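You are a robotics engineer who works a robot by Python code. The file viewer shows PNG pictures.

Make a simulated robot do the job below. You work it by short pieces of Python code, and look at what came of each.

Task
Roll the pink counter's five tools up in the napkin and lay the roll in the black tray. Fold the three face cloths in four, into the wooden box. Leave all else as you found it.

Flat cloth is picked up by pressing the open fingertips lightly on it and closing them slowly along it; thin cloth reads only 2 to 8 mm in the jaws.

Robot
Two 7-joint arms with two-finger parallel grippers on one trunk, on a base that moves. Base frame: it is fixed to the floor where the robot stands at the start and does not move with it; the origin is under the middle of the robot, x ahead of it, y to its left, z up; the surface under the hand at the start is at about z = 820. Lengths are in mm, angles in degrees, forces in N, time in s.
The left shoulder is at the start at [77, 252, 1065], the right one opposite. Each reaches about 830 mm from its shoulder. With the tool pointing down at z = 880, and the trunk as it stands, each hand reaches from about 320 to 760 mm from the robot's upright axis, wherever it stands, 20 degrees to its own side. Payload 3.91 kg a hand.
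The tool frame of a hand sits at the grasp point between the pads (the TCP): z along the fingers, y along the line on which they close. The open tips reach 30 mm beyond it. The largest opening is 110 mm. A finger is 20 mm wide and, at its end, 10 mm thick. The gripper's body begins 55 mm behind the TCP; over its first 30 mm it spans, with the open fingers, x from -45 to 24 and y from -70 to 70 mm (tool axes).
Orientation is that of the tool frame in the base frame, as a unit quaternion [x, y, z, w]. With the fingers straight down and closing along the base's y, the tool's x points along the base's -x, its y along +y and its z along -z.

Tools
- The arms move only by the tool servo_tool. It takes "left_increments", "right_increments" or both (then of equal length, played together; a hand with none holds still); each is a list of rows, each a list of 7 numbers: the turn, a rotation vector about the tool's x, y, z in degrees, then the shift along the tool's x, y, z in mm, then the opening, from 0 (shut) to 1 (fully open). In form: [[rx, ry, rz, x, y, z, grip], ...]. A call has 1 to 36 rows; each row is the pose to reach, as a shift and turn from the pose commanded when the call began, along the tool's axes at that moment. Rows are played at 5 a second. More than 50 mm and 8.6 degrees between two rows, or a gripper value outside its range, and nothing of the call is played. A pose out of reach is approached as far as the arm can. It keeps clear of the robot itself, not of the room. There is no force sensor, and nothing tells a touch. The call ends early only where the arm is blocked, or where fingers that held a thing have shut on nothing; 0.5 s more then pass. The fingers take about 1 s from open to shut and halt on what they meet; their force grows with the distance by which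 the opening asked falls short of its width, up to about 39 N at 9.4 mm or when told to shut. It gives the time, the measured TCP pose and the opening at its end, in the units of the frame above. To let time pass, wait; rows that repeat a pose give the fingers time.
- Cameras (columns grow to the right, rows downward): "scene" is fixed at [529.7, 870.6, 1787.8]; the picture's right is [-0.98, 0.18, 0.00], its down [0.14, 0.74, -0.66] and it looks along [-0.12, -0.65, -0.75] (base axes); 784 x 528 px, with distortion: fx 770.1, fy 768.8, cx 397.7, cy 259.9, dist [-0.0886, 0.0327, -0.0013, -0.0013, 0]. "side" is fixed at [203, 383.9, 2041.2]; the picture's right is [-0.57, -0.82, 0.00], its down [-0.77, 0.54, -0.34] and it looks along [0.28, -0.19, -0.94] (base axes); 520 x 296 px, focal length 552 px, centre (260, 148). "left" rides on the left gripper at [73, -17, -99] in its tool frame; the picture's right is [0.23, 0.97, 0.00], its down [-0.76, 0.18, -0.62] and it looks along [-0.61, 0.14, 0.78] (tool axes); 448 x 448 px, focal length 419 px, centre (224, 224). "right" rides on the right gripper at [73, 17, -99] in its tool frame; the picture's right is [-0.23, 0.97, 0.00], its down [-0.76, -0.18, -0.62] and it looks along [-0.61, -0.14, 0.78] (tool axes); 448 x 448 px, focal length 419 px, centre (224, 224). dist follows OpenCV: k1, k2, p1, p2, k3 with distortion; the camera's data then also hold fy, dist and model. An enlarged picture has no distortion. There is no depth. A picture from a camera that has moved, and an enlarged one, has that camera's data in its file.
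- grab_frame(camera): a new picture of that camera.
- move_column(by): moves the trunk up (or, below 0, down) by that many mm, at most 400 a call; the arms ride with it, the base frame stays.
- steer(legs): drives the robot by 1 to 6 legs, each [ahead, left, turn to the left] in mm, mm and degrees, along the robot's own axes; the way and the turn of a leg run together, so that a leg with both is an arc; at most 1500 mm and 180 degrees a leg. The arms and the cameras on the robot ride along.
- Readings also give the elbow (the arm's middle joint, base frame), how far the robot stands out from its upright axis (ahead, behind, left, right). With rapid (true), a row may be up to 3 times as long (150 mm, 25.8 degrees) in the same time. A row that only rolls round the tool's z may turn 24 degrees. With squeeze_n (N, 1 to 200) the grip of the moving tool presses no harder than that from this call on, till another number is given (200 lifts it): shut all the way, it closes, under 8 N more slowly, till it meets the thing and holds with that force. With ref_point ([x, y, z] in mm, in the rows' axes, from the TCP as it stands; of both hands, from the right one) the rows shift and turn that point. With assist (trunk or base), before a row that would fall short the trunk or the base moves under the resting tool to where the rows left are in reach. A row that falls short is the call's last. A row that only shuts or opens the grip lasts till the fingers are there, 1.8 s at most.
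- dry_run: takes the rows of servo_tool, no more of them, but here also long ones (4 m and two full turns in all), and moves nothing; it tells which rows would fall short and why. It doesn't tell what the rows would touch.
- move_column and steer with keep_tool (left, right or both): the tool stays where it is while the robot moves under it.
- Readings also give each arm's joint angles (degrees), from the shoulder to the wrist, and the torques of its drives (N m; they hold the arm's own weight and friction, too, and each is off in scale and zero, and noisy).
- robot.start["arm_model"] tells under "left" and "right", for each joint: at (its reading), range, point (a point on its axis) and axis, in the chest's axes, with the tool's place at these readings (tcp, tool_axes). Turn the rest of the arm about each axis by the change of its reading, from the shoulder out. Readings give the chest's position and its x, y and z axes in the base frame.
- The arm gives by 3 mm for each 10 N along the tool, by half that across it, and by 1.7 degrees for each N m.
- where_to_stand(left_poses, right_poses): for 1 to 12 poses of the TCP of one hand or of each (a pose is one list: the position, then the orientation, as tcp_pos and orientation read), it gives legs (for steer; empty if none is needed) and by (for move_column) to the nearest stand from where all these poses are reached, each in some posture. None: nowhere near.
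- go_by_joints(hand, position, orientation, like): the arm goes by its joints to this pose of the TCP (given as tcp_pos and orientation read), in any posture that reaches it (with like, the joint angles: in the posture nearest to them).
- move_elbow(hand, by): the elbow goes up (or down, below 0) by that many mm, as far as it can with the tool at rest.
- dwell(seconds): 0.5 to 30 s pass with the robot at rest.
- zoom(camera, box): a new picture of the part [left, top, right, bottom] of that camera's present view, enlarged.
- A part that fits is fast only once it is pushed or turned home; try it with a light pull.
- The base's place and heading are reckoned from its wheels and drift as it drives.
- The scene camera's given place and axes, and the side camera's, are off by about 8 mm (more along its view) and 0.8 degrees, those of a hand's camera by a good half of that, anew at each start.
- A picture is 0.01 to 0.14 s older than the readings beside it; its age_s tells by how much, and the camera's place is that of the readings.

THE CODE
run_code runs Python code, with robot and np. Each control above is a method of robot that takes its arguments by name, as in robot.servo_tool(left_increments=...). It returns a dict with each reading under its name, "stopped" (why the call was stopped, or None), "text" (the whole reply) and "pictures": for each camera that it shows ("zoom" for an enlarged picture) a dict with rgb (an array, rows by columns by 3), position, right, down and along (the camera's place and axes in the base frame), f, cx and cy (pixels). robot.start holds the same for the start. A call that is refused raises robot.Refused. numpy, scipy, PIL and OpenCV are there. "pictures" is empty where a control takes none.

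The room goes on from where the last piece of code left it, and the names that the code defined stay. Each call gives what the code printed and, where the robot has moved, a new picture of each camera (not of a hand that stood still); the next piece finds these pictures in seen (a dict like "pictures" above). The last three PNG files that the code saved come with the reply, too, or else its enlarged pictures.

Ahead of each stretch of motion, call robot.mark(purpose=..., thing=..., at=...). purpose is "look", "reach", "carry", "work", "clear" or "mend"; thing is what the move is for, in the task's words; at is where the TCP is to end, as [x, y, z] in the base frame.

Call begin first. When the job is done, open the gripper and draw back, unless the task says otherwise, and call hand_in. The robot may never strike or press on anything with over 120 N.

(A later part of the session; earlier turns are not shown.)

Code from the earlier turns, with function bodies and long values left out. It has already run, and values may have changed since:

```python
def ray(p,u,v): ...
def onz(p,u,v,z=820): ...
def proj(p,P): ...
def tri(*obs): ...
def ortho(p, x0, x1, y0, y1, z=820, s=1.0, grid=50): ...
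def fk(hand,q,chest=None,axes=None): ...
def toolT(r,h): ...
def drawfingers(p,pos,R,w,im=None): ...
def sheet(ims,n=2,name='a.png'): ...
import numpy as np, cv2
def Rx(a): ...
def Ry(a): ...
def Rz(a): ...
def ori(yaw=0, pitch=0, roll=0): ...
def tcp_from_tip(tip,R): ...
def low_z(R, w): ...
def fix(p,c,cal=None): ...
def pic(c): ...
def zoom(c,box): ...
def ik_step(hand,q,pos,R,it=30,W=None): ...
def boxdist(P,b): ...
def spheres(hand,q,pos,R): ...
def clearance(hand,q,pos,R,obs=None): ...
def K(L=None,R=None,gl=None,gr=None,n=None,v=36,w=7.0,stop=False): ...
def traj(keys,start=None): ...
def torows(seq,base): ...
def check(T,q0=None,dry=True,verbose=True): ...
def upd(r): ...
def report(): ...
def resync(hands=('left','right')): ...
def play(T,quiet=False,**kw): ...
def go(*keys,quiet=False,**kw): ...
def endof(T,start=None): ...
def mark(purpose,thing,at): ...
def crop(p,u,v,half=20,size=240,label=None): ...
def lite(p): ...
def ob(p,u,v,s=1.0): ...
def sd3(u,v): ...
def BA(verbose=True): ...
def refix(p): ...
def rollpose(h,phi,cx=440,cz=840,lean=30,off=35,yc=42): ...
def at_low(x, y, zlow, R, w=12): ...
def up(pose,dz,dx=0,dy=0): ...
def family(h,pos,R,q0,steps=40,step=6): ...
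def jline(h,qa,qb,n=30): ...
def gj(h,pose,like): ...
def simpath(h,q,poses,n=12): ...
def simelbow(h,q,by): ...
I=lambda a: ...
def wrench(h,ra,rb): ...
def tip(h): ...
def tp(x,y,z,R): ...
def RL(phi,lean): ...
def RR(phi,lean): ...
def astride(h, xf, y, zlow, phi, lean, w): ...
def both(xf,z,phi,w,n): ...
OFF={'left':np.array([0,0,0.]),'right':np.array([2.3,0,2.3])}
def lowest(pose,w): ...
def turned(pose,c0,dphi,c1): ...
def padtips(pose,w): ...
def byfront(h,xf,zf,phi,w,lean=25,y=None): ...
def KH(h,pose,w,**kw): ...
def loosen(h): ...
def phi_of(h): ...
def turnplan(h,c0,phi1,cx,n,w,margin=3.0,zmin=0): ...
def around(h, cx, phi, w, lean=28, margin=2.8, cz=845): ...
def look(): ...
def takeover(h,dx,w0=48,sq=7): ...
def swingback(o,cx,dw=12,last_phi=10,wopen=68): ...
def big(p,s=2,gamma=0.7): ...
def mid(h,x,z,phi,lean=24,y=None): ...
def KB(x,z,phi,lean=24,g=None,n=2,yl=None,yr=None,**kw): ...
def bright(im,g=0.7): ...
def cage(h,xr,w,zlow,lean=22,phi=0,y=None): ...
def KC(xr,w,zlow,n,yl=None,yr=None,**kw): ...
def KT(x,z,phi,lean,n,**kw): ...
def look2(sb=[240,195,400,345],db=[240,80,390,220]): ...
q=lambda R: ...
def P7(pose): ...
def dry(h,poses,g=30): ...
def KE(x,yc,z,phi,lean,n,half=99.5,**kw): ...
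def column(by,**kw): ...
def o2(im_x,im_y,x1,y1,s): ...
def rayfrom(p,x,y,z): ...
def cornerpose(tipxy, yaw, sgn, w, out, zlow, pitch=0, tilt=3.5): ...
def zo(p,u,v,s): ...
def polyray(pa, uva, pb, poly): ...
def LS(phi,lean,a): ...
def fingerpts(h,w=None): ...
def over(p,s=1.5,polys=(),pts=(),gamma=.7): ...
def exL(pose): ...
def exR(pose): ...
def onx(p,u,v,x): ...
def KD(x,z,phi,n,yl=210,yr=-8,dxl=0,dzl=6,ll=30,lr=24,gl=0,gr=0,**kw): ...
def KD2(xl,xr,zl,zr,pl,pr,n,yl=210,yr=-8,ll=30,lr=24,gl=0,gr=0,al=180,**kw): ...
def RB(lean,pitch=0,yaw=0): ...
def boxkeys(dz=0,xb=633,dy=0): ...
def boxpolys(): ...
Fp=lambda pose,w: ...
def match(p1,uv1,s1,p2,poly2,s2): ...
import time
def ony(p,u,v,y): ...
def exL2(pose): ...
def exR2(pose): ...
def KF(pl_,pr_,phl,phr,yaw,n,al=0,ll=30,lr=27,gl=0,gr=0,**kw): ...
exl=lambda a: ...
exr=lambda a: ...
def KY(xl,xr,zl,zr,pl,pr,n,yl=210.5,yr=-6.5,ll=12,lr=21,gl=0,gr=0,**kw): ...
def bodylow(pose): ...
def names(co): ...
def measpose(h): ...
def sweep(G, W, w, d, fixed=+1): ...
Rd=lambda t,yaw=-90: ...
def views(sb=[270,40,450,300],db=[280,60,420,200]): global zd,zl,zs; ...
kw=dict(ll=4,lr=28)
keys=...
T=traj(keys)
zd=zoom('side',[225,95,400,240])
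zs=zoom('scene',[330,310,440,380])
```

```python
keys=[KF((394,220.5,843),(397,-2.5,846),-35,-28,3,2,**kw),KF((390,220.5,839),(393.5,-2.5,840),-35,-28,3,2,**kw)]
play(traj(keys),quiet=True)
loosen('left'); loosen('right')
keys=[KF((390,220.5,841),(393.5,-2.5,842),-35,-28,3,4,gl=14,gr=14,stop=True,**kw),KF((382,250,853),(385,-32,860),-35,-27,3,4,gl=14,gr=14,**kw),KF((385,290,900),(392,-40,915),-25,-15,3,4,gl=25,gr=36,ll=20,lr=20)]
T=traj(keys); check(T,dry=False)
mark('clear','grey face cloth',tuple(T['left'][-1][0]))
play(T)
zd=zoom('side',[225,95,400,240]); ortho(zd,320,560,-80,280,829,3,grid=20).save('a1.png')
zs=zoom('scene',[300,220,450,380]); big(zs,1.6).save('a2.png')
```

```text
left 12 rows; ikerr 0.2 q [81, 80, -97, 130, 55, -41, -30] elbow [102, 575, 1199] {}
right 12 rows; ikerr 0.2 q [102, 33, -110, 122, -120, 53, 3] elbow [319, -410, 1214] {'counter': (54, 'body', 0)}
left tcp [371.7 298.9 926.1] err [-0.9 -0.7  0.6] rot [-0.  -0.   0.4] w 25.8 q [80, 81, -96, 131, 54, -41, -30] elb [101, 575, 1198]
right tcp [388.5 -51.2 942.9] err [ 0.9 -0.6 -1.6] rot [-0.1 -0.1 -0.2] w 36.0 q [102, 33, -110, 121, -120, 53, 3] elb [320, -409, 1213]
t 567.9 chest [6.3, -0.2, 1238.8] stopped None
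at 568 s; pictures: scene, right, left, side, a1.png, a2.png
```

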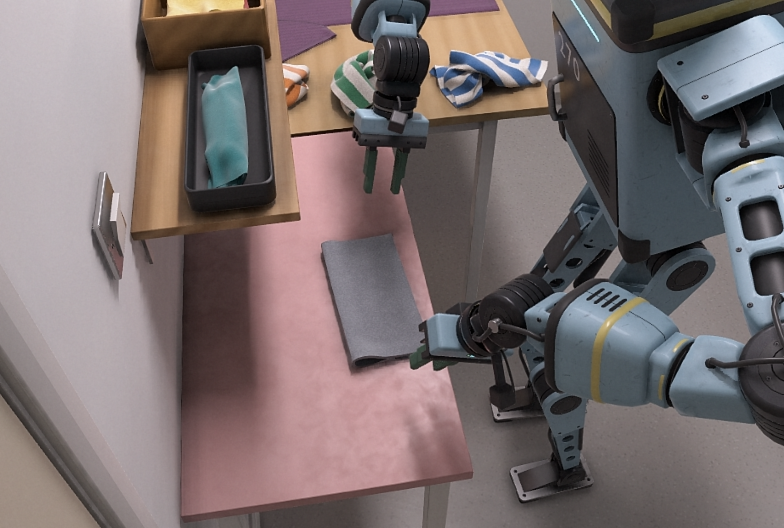

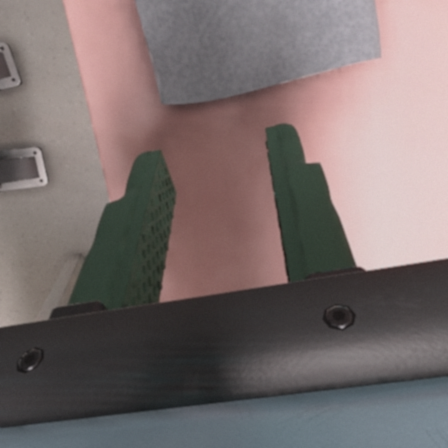

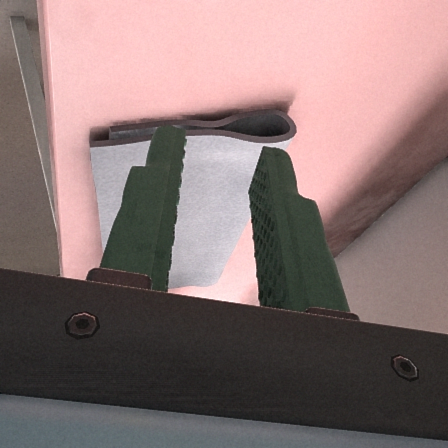

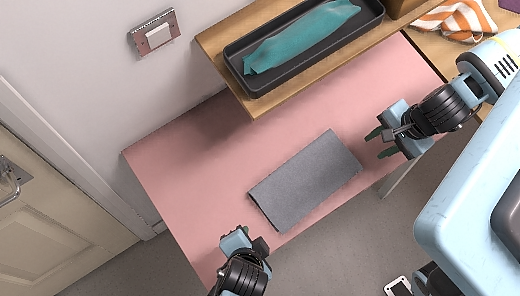

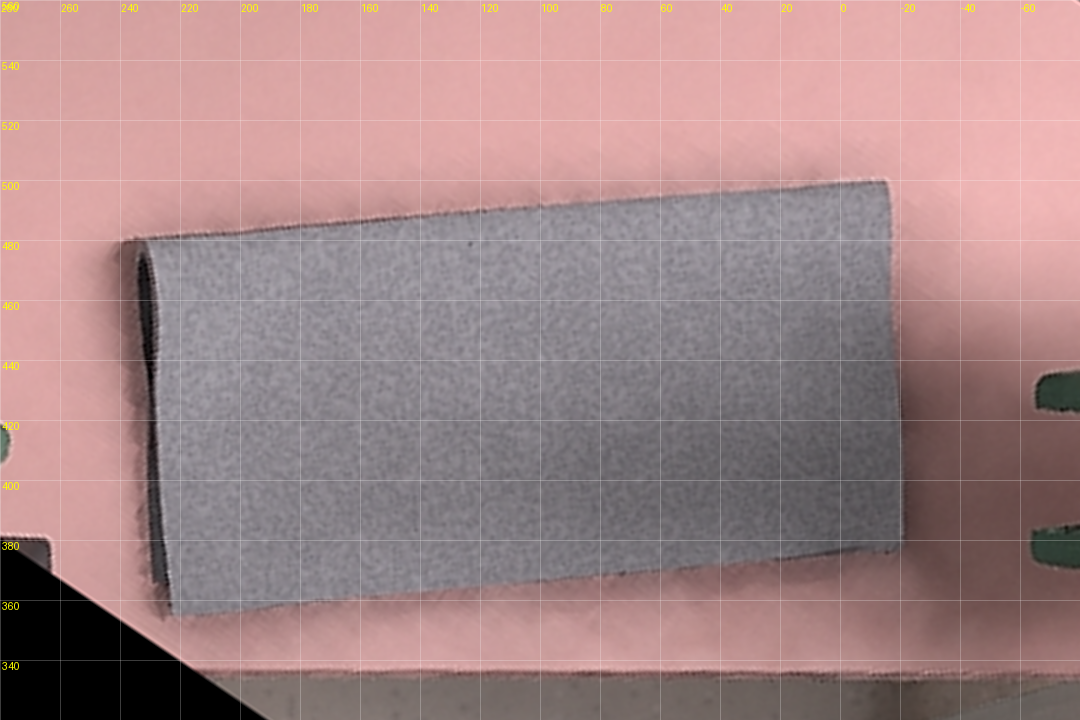

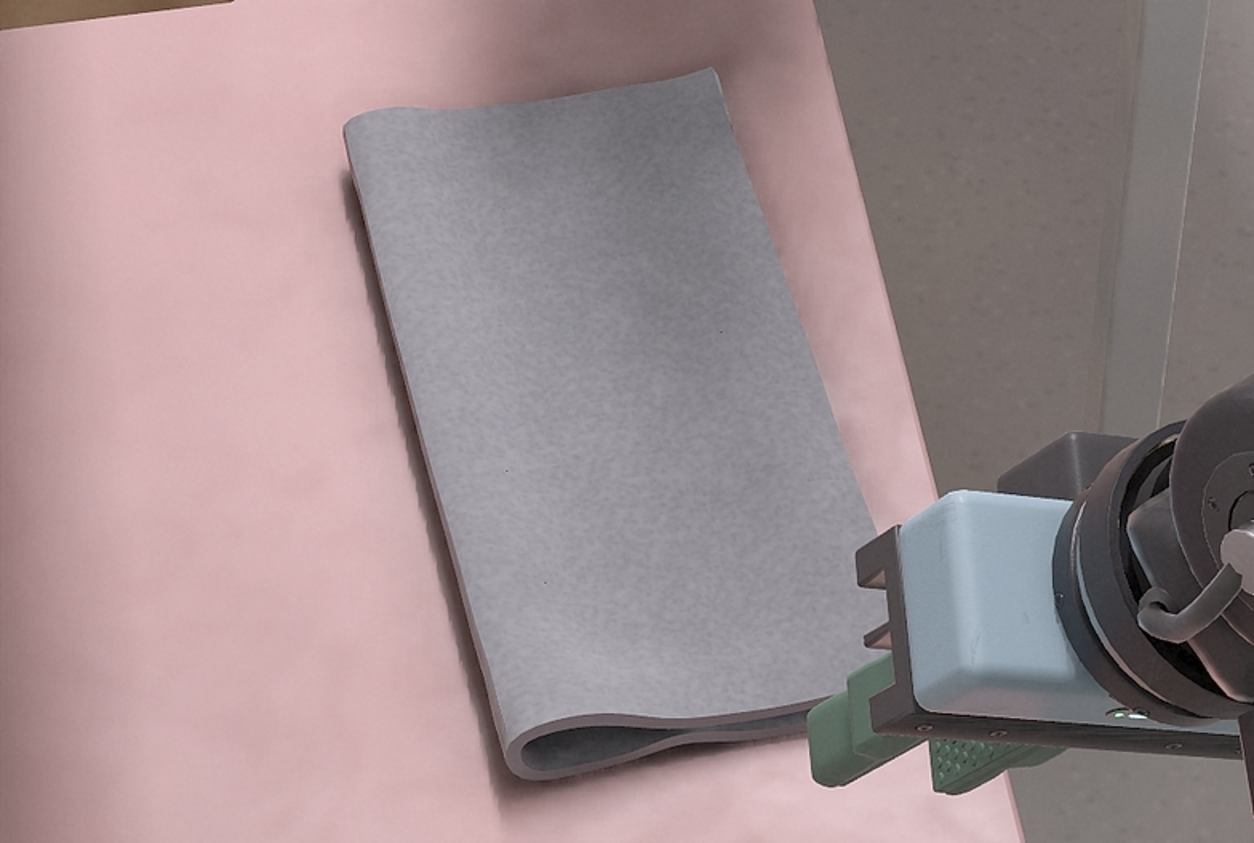

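```python
Rg=ori(4.6,0); cx,cy=429.5+2.3,106+3
T=traj([K(L=tp(395,325,935,LS(-15,38,0)),R=tp(410,20,935,RB(8,5,-48)),gl=40,gr=55,n=7),K(L=tp(400,345,950,LS(-10,45,0)),R=tp(cx,cy,868,Rg),gl=40,gr=66,n=8)])
check(T)
mark('reach','grey face cloth',(cx,cy,856.5))
play(T)
GP=tp(cx,cy,826.5,Rg)
prC=pic('right'); over(prC,2,Fp(GP,66)).save('a2.png')
zd=zoom('side',[225,95,400,240]); ortho(zd,320,560,-80,280,829,3,grid=20).save('a1.png')
zs=zoom('scene',[300,220,450,380]); over(zs,1.5,[[p-OFF['right'] for p in f] for f in Fp(measpose('right'),66)]).save('a3.png')
```

```text
left 15 rows; ikerr 0.2 q [84, 83, -91, 103, 132, -54, -97] elbow [94, 578, 1209] {}
right 15 rows; ikerr 0.2 q [99, -10, -111, 69, -87, 69, -106] elbow [347, -168, 1195] {'shelf': (43, 'wrist', 14)}
dry: every row is in reach
left tcp [395.1 365.5 971.2] err [-1.2 -0.7  0.3] rot [0.2 0.1 0.3] w 40.8 q [82, 83, -90, 103, 131, -54, -96] elb [92, 578, 1209]
right tcp [432.9 108.3 895.5] err [ 1.1 -0.7 -2.5] rot [-0.   0.1 -0.1] w 66.3 q [98, -10, -111, 68, -88, 70, -106] elb [346, -168, 1192]
t 571.5 chest [6.0, -0.1, 1239.2] stopped None
at 572 s; pictures: scene, right, left, side, a2.png, a1.png, a3.png
```

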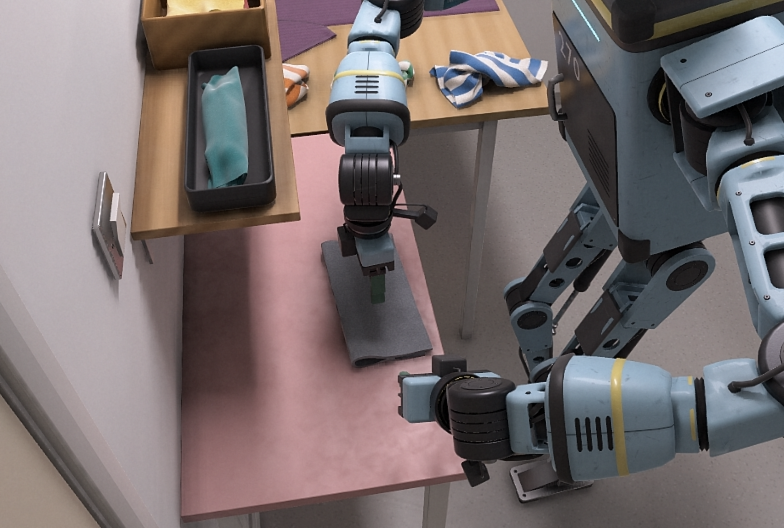

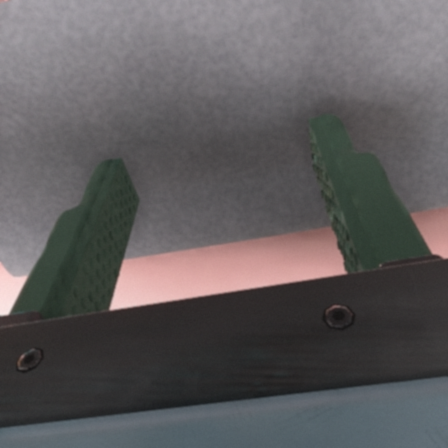

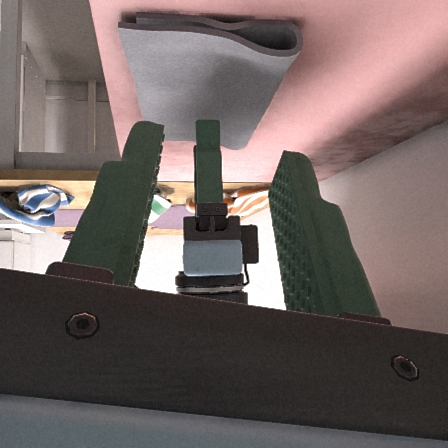

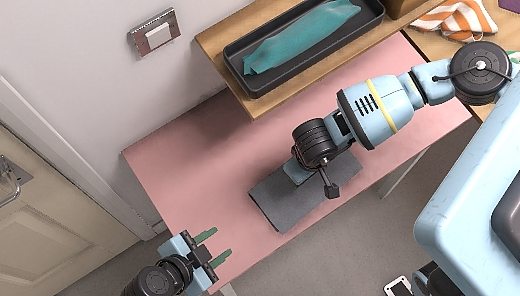

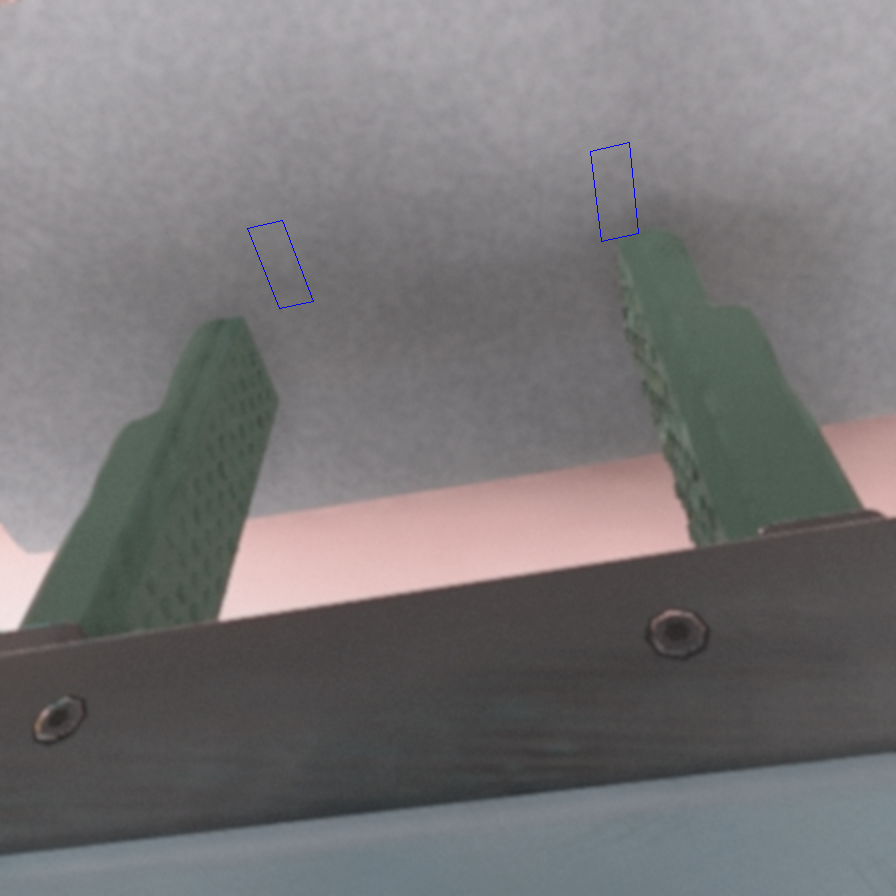

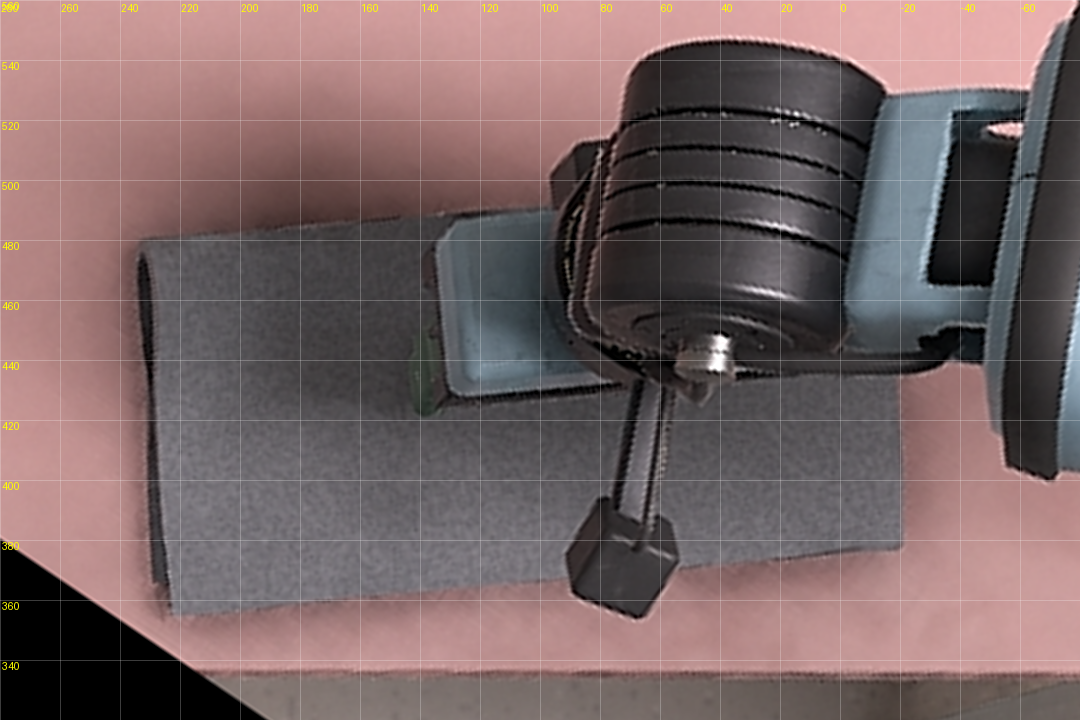

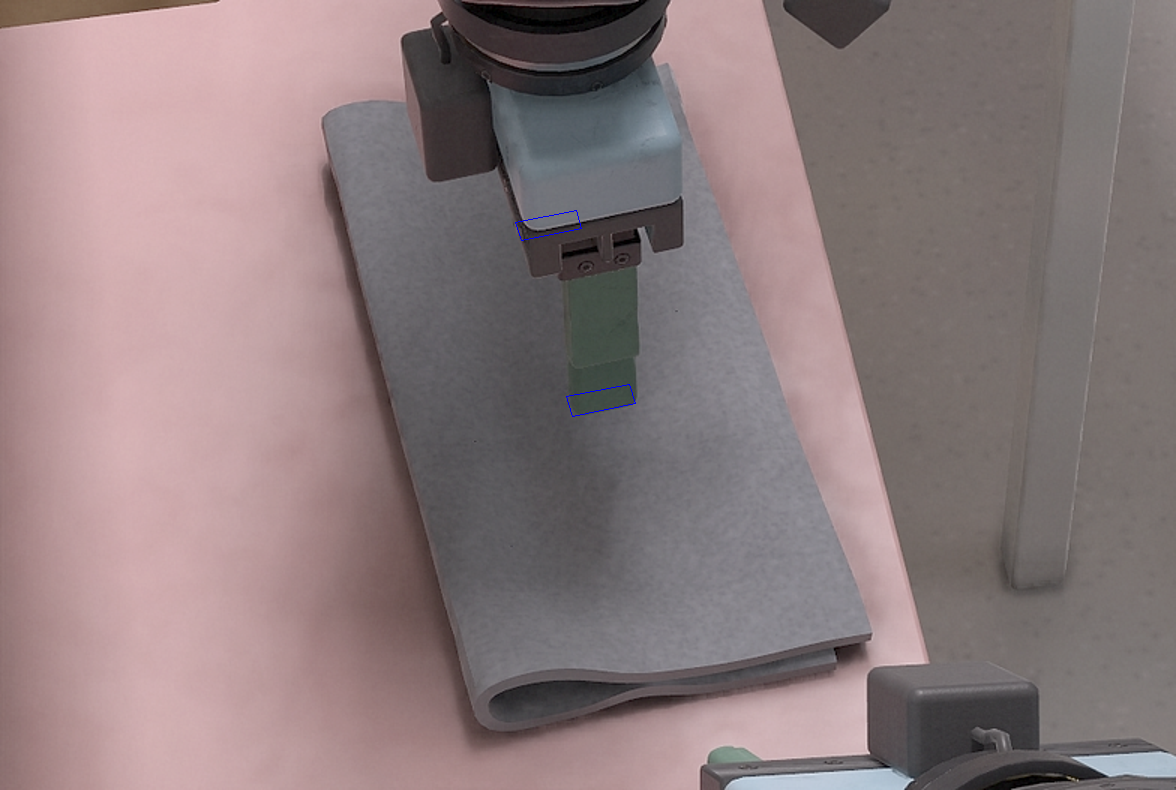

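```python
for n,uv,z in [('top L',(872,633),831),('bot L',(836,663),825),('top R',(668,65),833),('fold L',(475,705),831),('fold R',(323,124),831),('mid L',(640,681),829),('mid R',(410,102),832)]:
    print(n,onz(*zo(zs,*uv,1.5),z))
print('hand cam fold R',onz(*zo(prC,25,550,2),833), 'edge',onz(*zo(prC,450,490,2),836))
```

```text
top L [356.8 223.1 831. ]
bot L [368.8 228.  825. ]
top R [379.3 -21.  833. ]
fold L [479.5 228.7 831. ]
fold R [499.7 -15.2 831. ]
mid L [429.1 227.2 829. ]
mid R [469.2 -19.5 832. ]
hand cam fold R [504.8 -19.6 833. ] edge [497.4 100.8 836. ]
at 572 s; pictures: none, as the robot has not moved
```

```python
GP=tp(431.5,108.5,826.8,Rg)
T=traj([K(R=GP,gr=66,n=5)])
T['right']+=[(GP[0],Rg,float(w)) for w in list(np.linspace(66,0,13)[1:])+[0,0]]
play(T,squeeze_n=25)
zs=zoom('scene',[300,220,450,380]); big(zs,1.5).save('a3.png')
sheet([big(pic('left'),1.6,.6),big(pic('right'),1.6,.6)],2,'b1.png')
```

```text
left tcp [394.6 365.5 971.3] err [-1.7 -0.7  0.4] rot [0.2 0.1 0.3] w 40.8 q [82, 83, -90, 103, 131, -54, -96] elb [92, 578, 1209]
right tcp [433.3 108.1 859.1] err [ 1.8 -0.4  2.3] rot [ 0.  -0.5 -0.2] w 11.2 q [94, -11, -113, 64, -90, 67, -107] elb [340, -161, 1169]
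t 576.3 chest [5.1, -0.2, 1239.3] stopped None
at 576 s; pictures: scene, right, side, a3.png, b1.png
```

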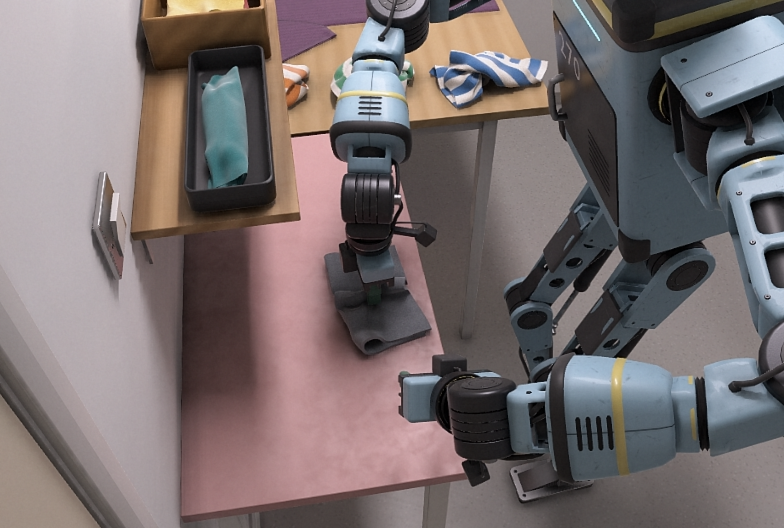

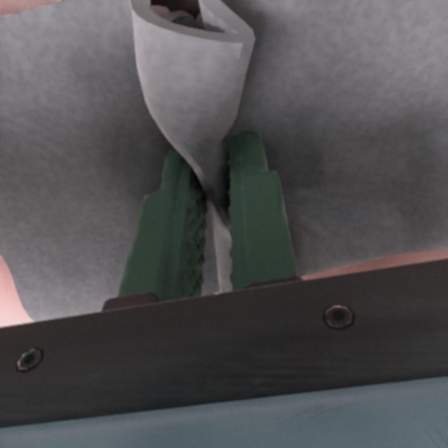

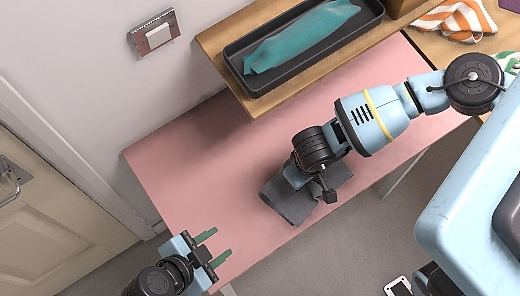

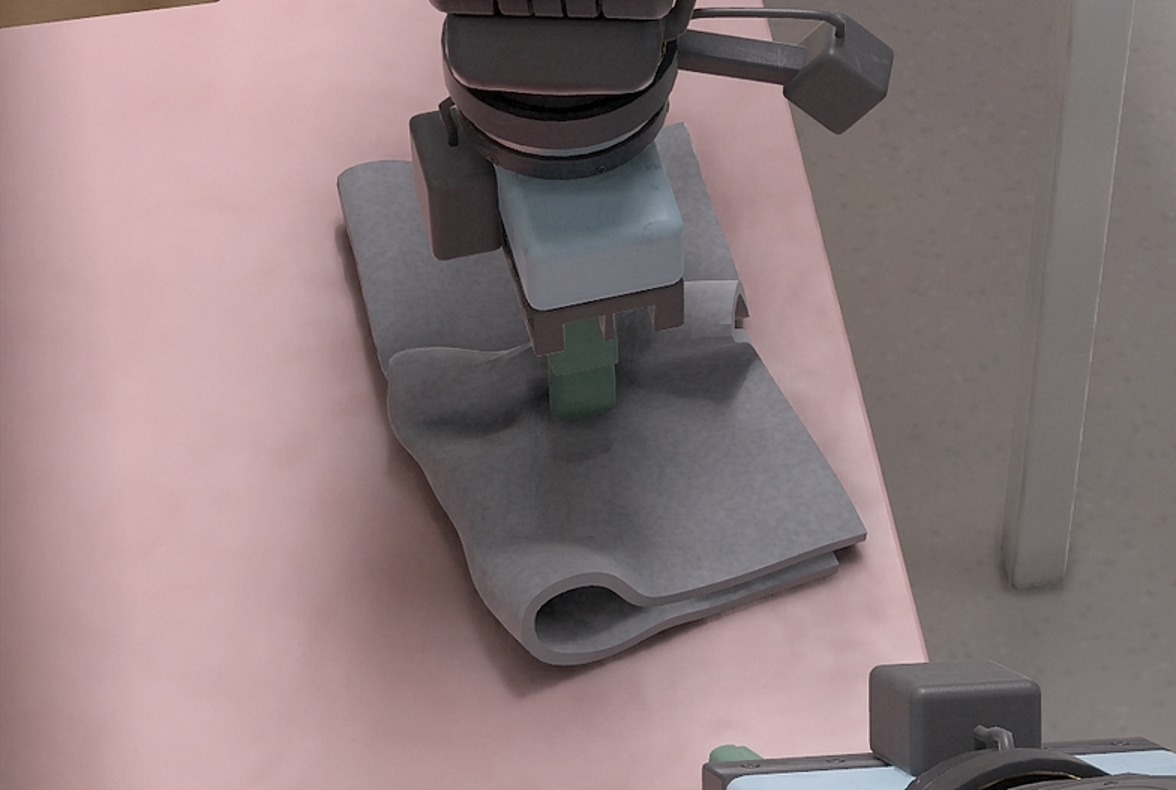

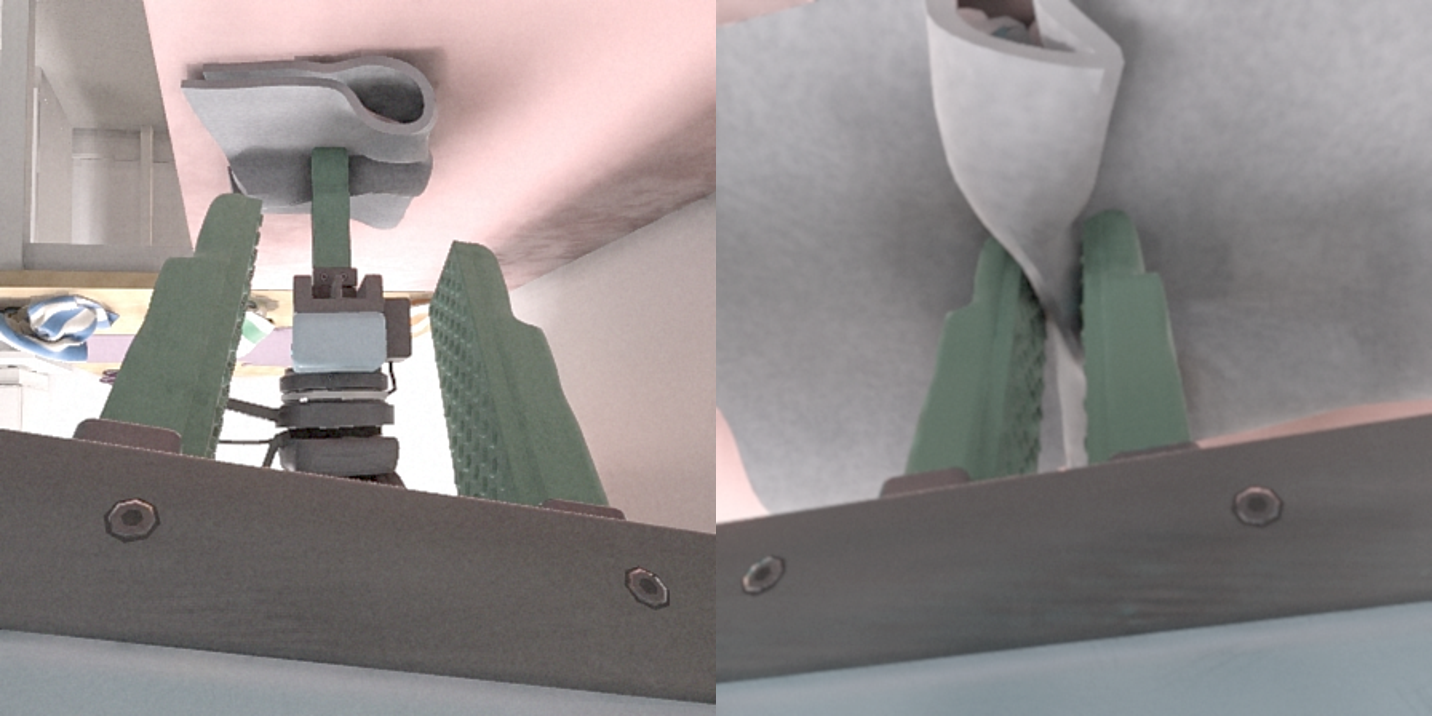

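```python
mark('carry','grey face cloth',(620,-293,1206))
T=traj([K(R=tp(431.5,108.5,850,Rg),gr=0,n=3),K(R=tp(430,106,930,ori(3,0)),gr=0,n=5),K(R=tp(427,95,1010,ori(0,0)),gr=0,n=5)])
play(T)
time.sleep(1)
zs=zoom('scene',[295,160,435,300]); zl=zoom('left',[100,170,330,400]); 
big(zs,1.4).save('a1.png'); big(zl,2,.6).save('a2.png'); big(zoom('side',[260,110,380,230]),2).save('a3.png')
```

```text
left tcp [395.1 365.6 971.3] err [-1.2 -0.6  0.4] rot [0.2 0.1 0.3] w 40.8 q [82, 83, -90, 103, 131, -54, -96] elb [92, 578, 1210]
right tcp [ 427.6   94.2 1038.2] err [ 0.6 -0.8 -1.8] rot [ 0.  -0.2  0.3] w 9.2 q [112, -4, -102, 79, -79, 80, -99] elb [352, -201, 1278]
t 579.2 chest [5.3, -0.1, 1240.3] stopped None
at 582 s; pictures: scene, right, side, a1.png, a2.png, a3.png
```

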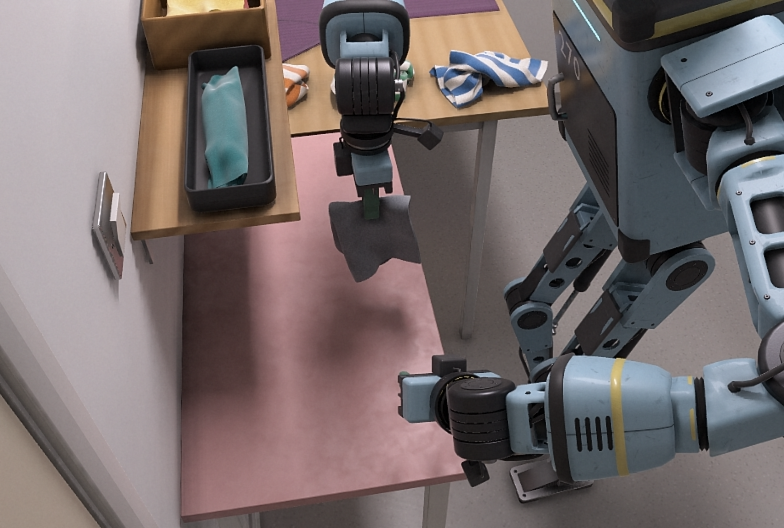

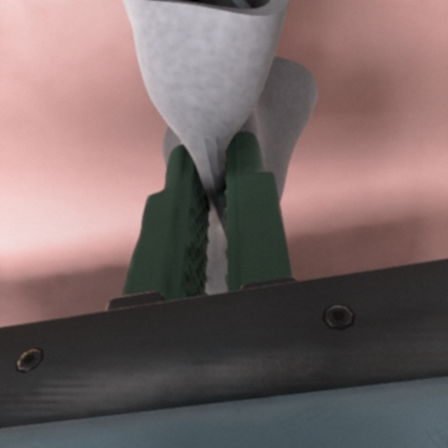

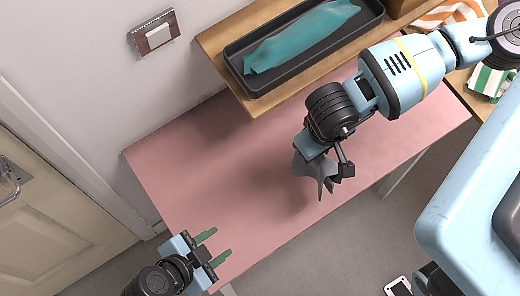

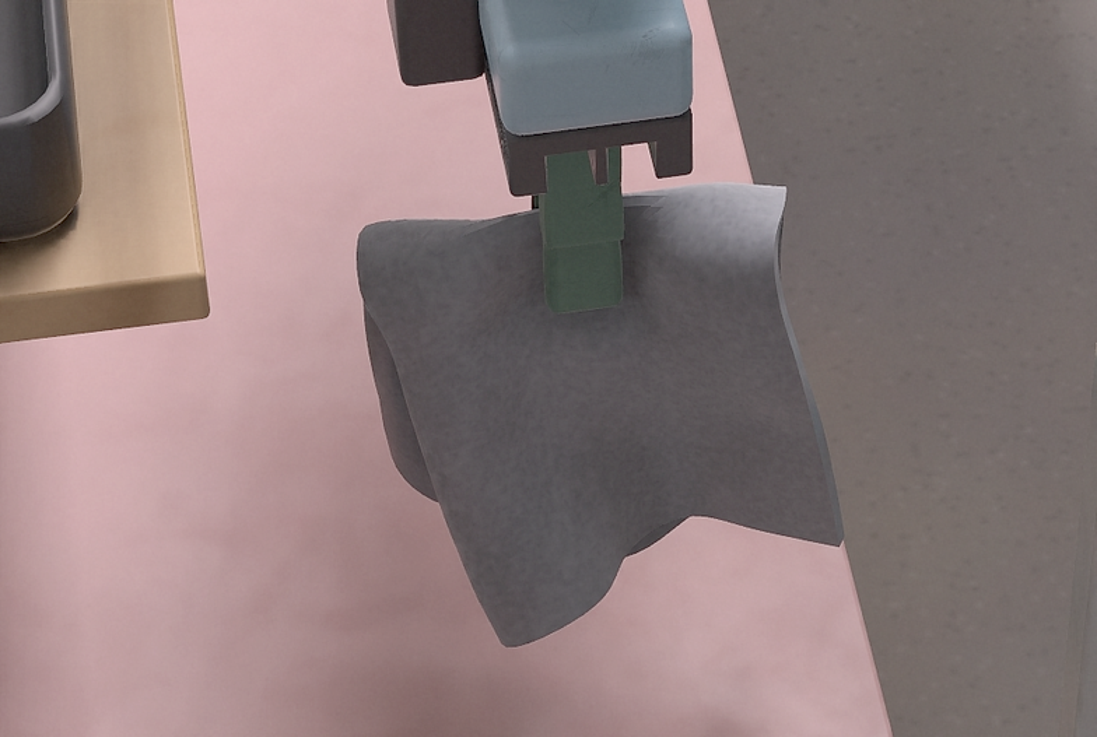

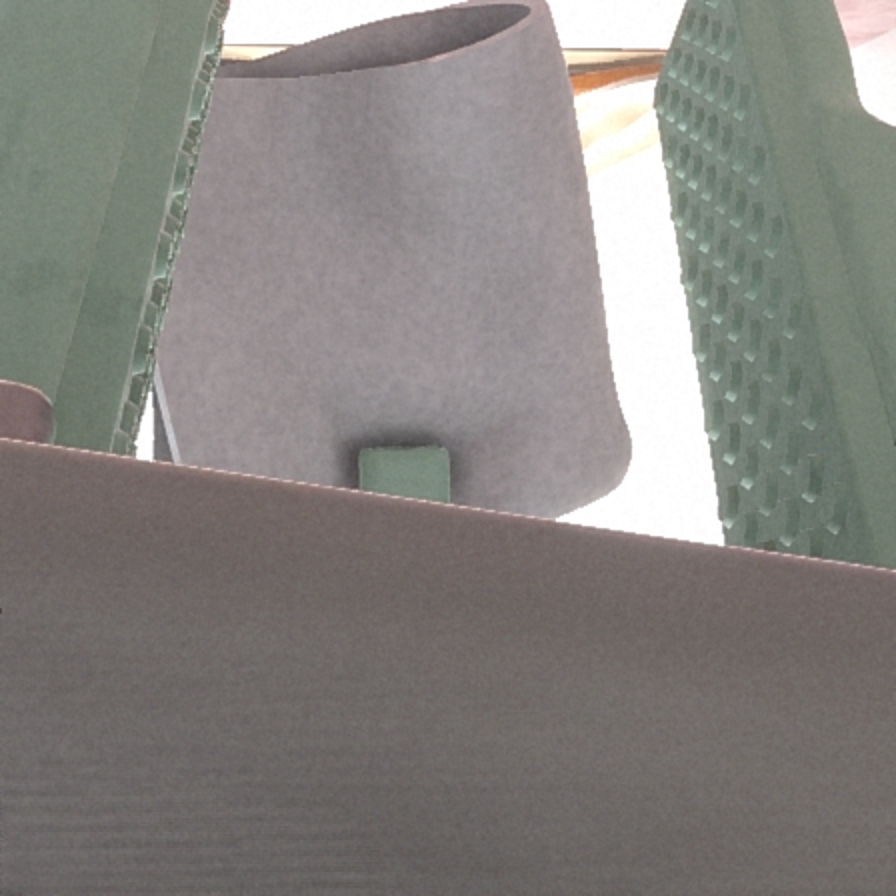

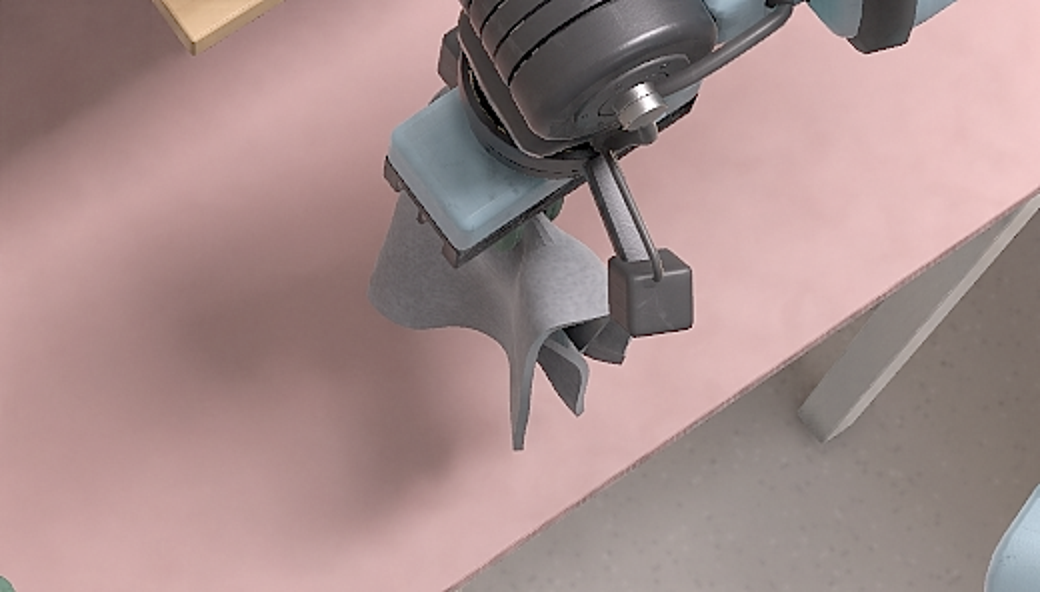

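```python
ks=[(428,15,1170,0,6,5),(476,-65,1288,0,16,5),(575,-115,1296,4,16,4),(616,-160,1276,8,13,3),(625,-205,1247,15,8,3),(627,-234,1216,20,5,3),(628,-261,1196,22,3,3),(628,-288,1184,20,3,4)]
T=traj([K(R=tp(x,y,z,RB(l,p,0)),gr=0,n=n) for x,y,z,l,p,n in ks])
check(T)
```

```text
right 30 rows; ikerr 0.2 q [117, 30, -87, 40, -71, 98, -164] elbow [320, -390, 1308] {'shelf': (55, 'body', 0), 'box': (55, 'body', 26)}
dry: every row is in reach
at 582 s; pictures: scene, side
```

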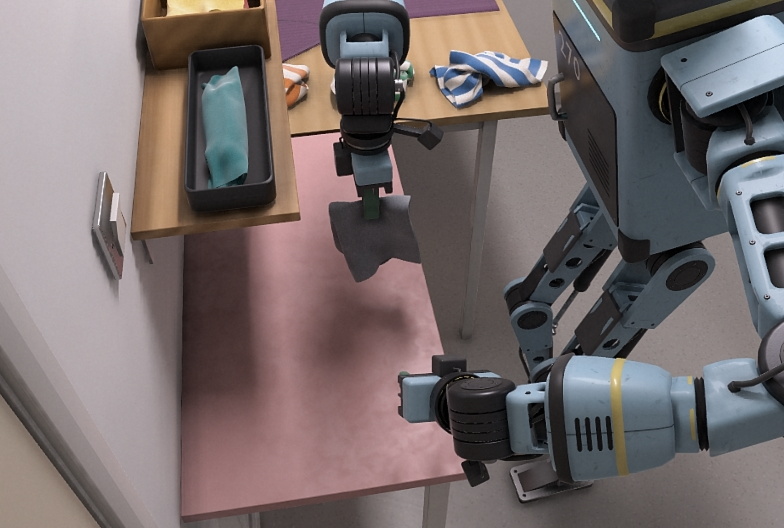

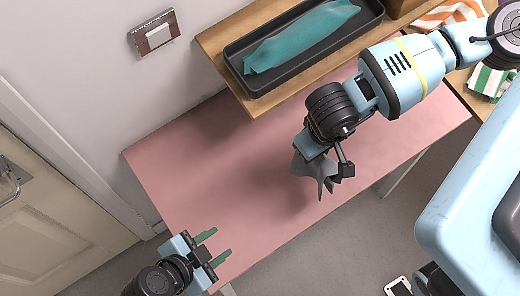

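```python
play(T)
prC=pic('right'); over(prC,2,boxpolys(),gamma=.8).save('a2.png')
zs=zoom('scene',[140,0,280,94]); big(zs,1.4).save('a1.png')
```

```text
left tcp [395.  365.6 971.2] err [-1.3 -0.6  0.3] rot [0.2 0.1 0.3] w 40.8 q [82, 83, -90, 103, 131, -54, -96] elb [92, 578, 1210]
right tcp [ 626.4 -298.4 1211.3] err [-0.  -0.2 -0.9] rot [ 0.1 -0.3  0. ] w 8.8 q [116, 30, -85, 41, -72, 98, -164] elb [320, -392, 1306]
t 587.9 chest [4.9, -0.1, 1240.6] stopped None
at 588 s; pictures: scene, right, side, a2.png, a1.png
```

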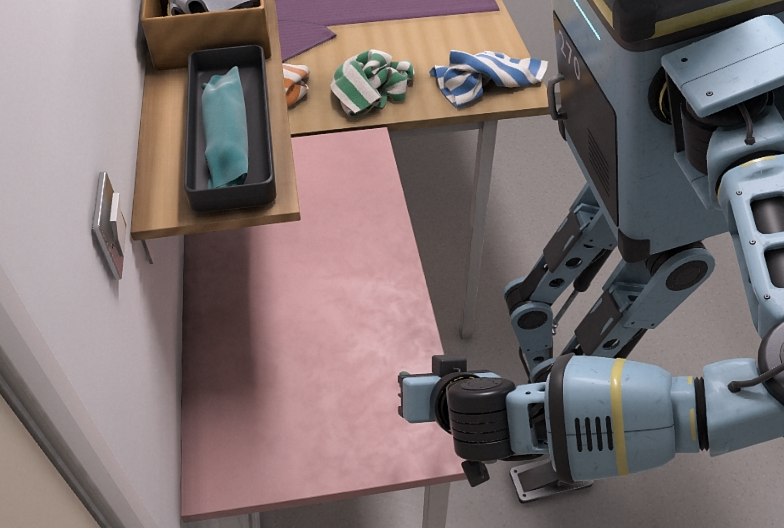

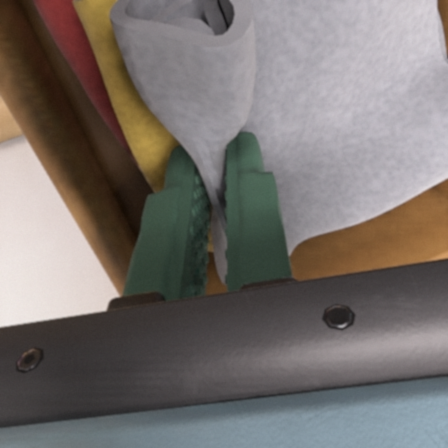

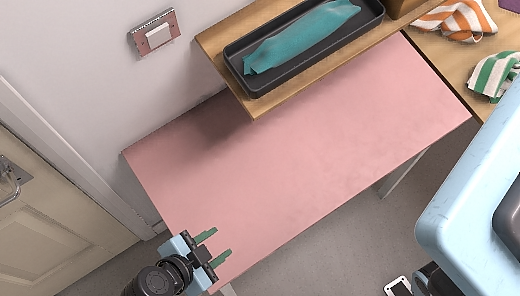

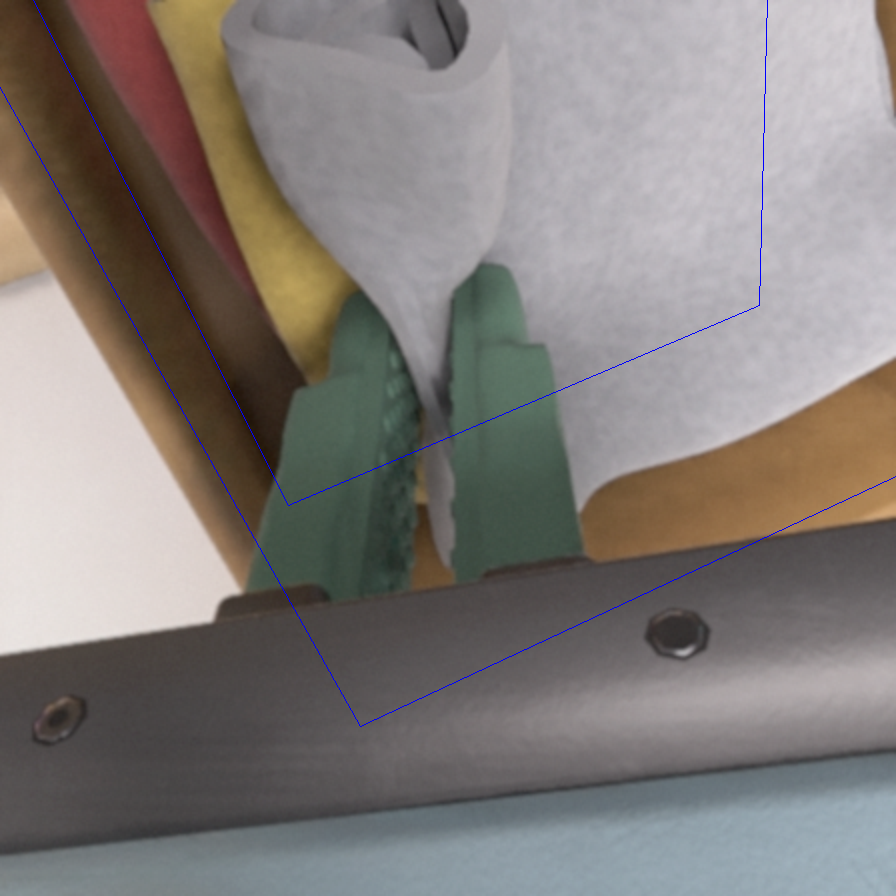

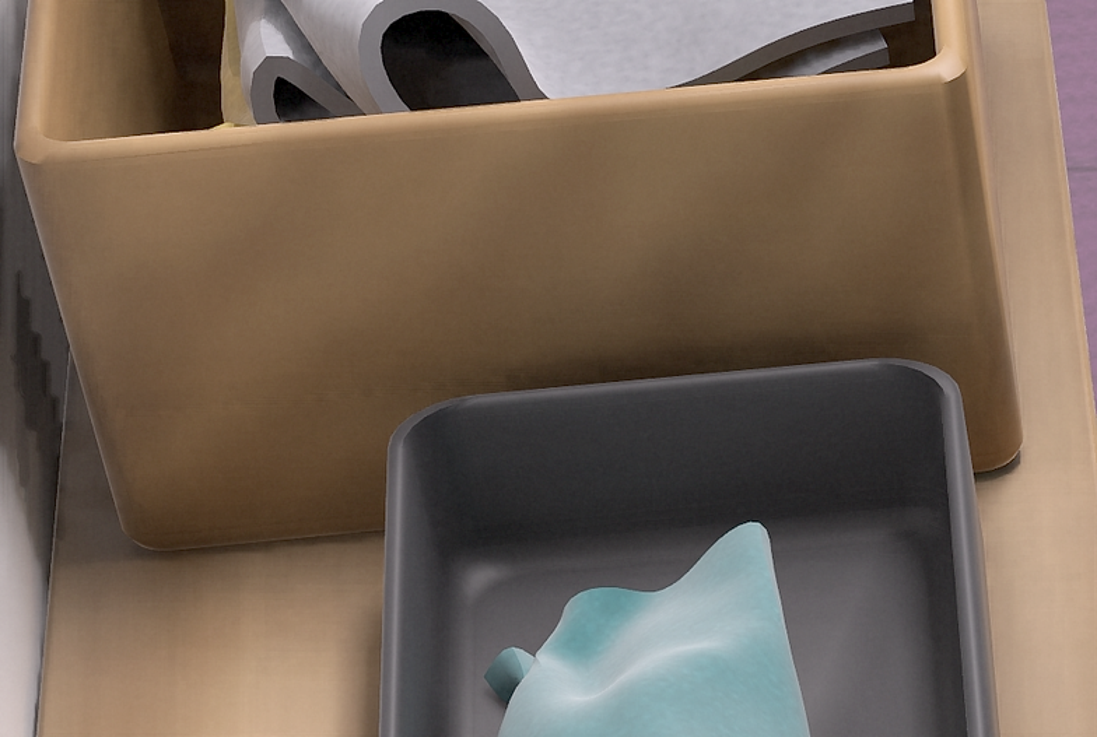

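```python
loosen('right')
T=traj([K(R=tp(628,-288,1184,RB(20,3)),gr=22,n=4,stop=True),K(R=tp(626,-302,1220,RB(20,3)),gr=22,n=4),K(R=tp(612,-285,1250,RB(10,2,-4)),gr=28,n=3),K(R=tp(574,-240,1262,RB(0,0,-12)),gr=33,n=4)])
check(T)
mark('clear','grey face cloth',(574,-240,1292))
play(T)
prA=pic('right'); zrA=zoom('right',[120,0,380,260]); over(prA,2,boxpolys(),gamma=.8).save('a2.png')
zs=zoom('scene',[140,0,280,94]); big(zs,1.4).save('a1.png')
ortho(prA,530,740,-350,-150,1182,4,grid=25).save('a3.png')
```

```text
right 15 rows; ikerr 0.1 q [129, 24, -94, 52, -75, 109, -138] elbow [310, -358, 1372] {}
dry: every row is in reach
left tcp [395.2 365.6 971. ] err [-1.1 -0.6  0.1] rot [0.2 0.1 0.3] w 40.8 q [82, 83, -90, 103, 131, -54, -96] elb [92, 578, 1209]
right tcp [ 574.2 -240.4 1290.4] err [ 0.2 -0.4 -1.6] rot [-0.  -0.3 -0.1] w 32.6 q [129, 24, -94, 53, -75, 109, -138] elb [311, -360, 1370]
t 591.8 chest [6.2, -0.2, 1239.4] stopped None
at 592 s; pictures: scene, right, side, a2.png, a1.png, a3.png
```

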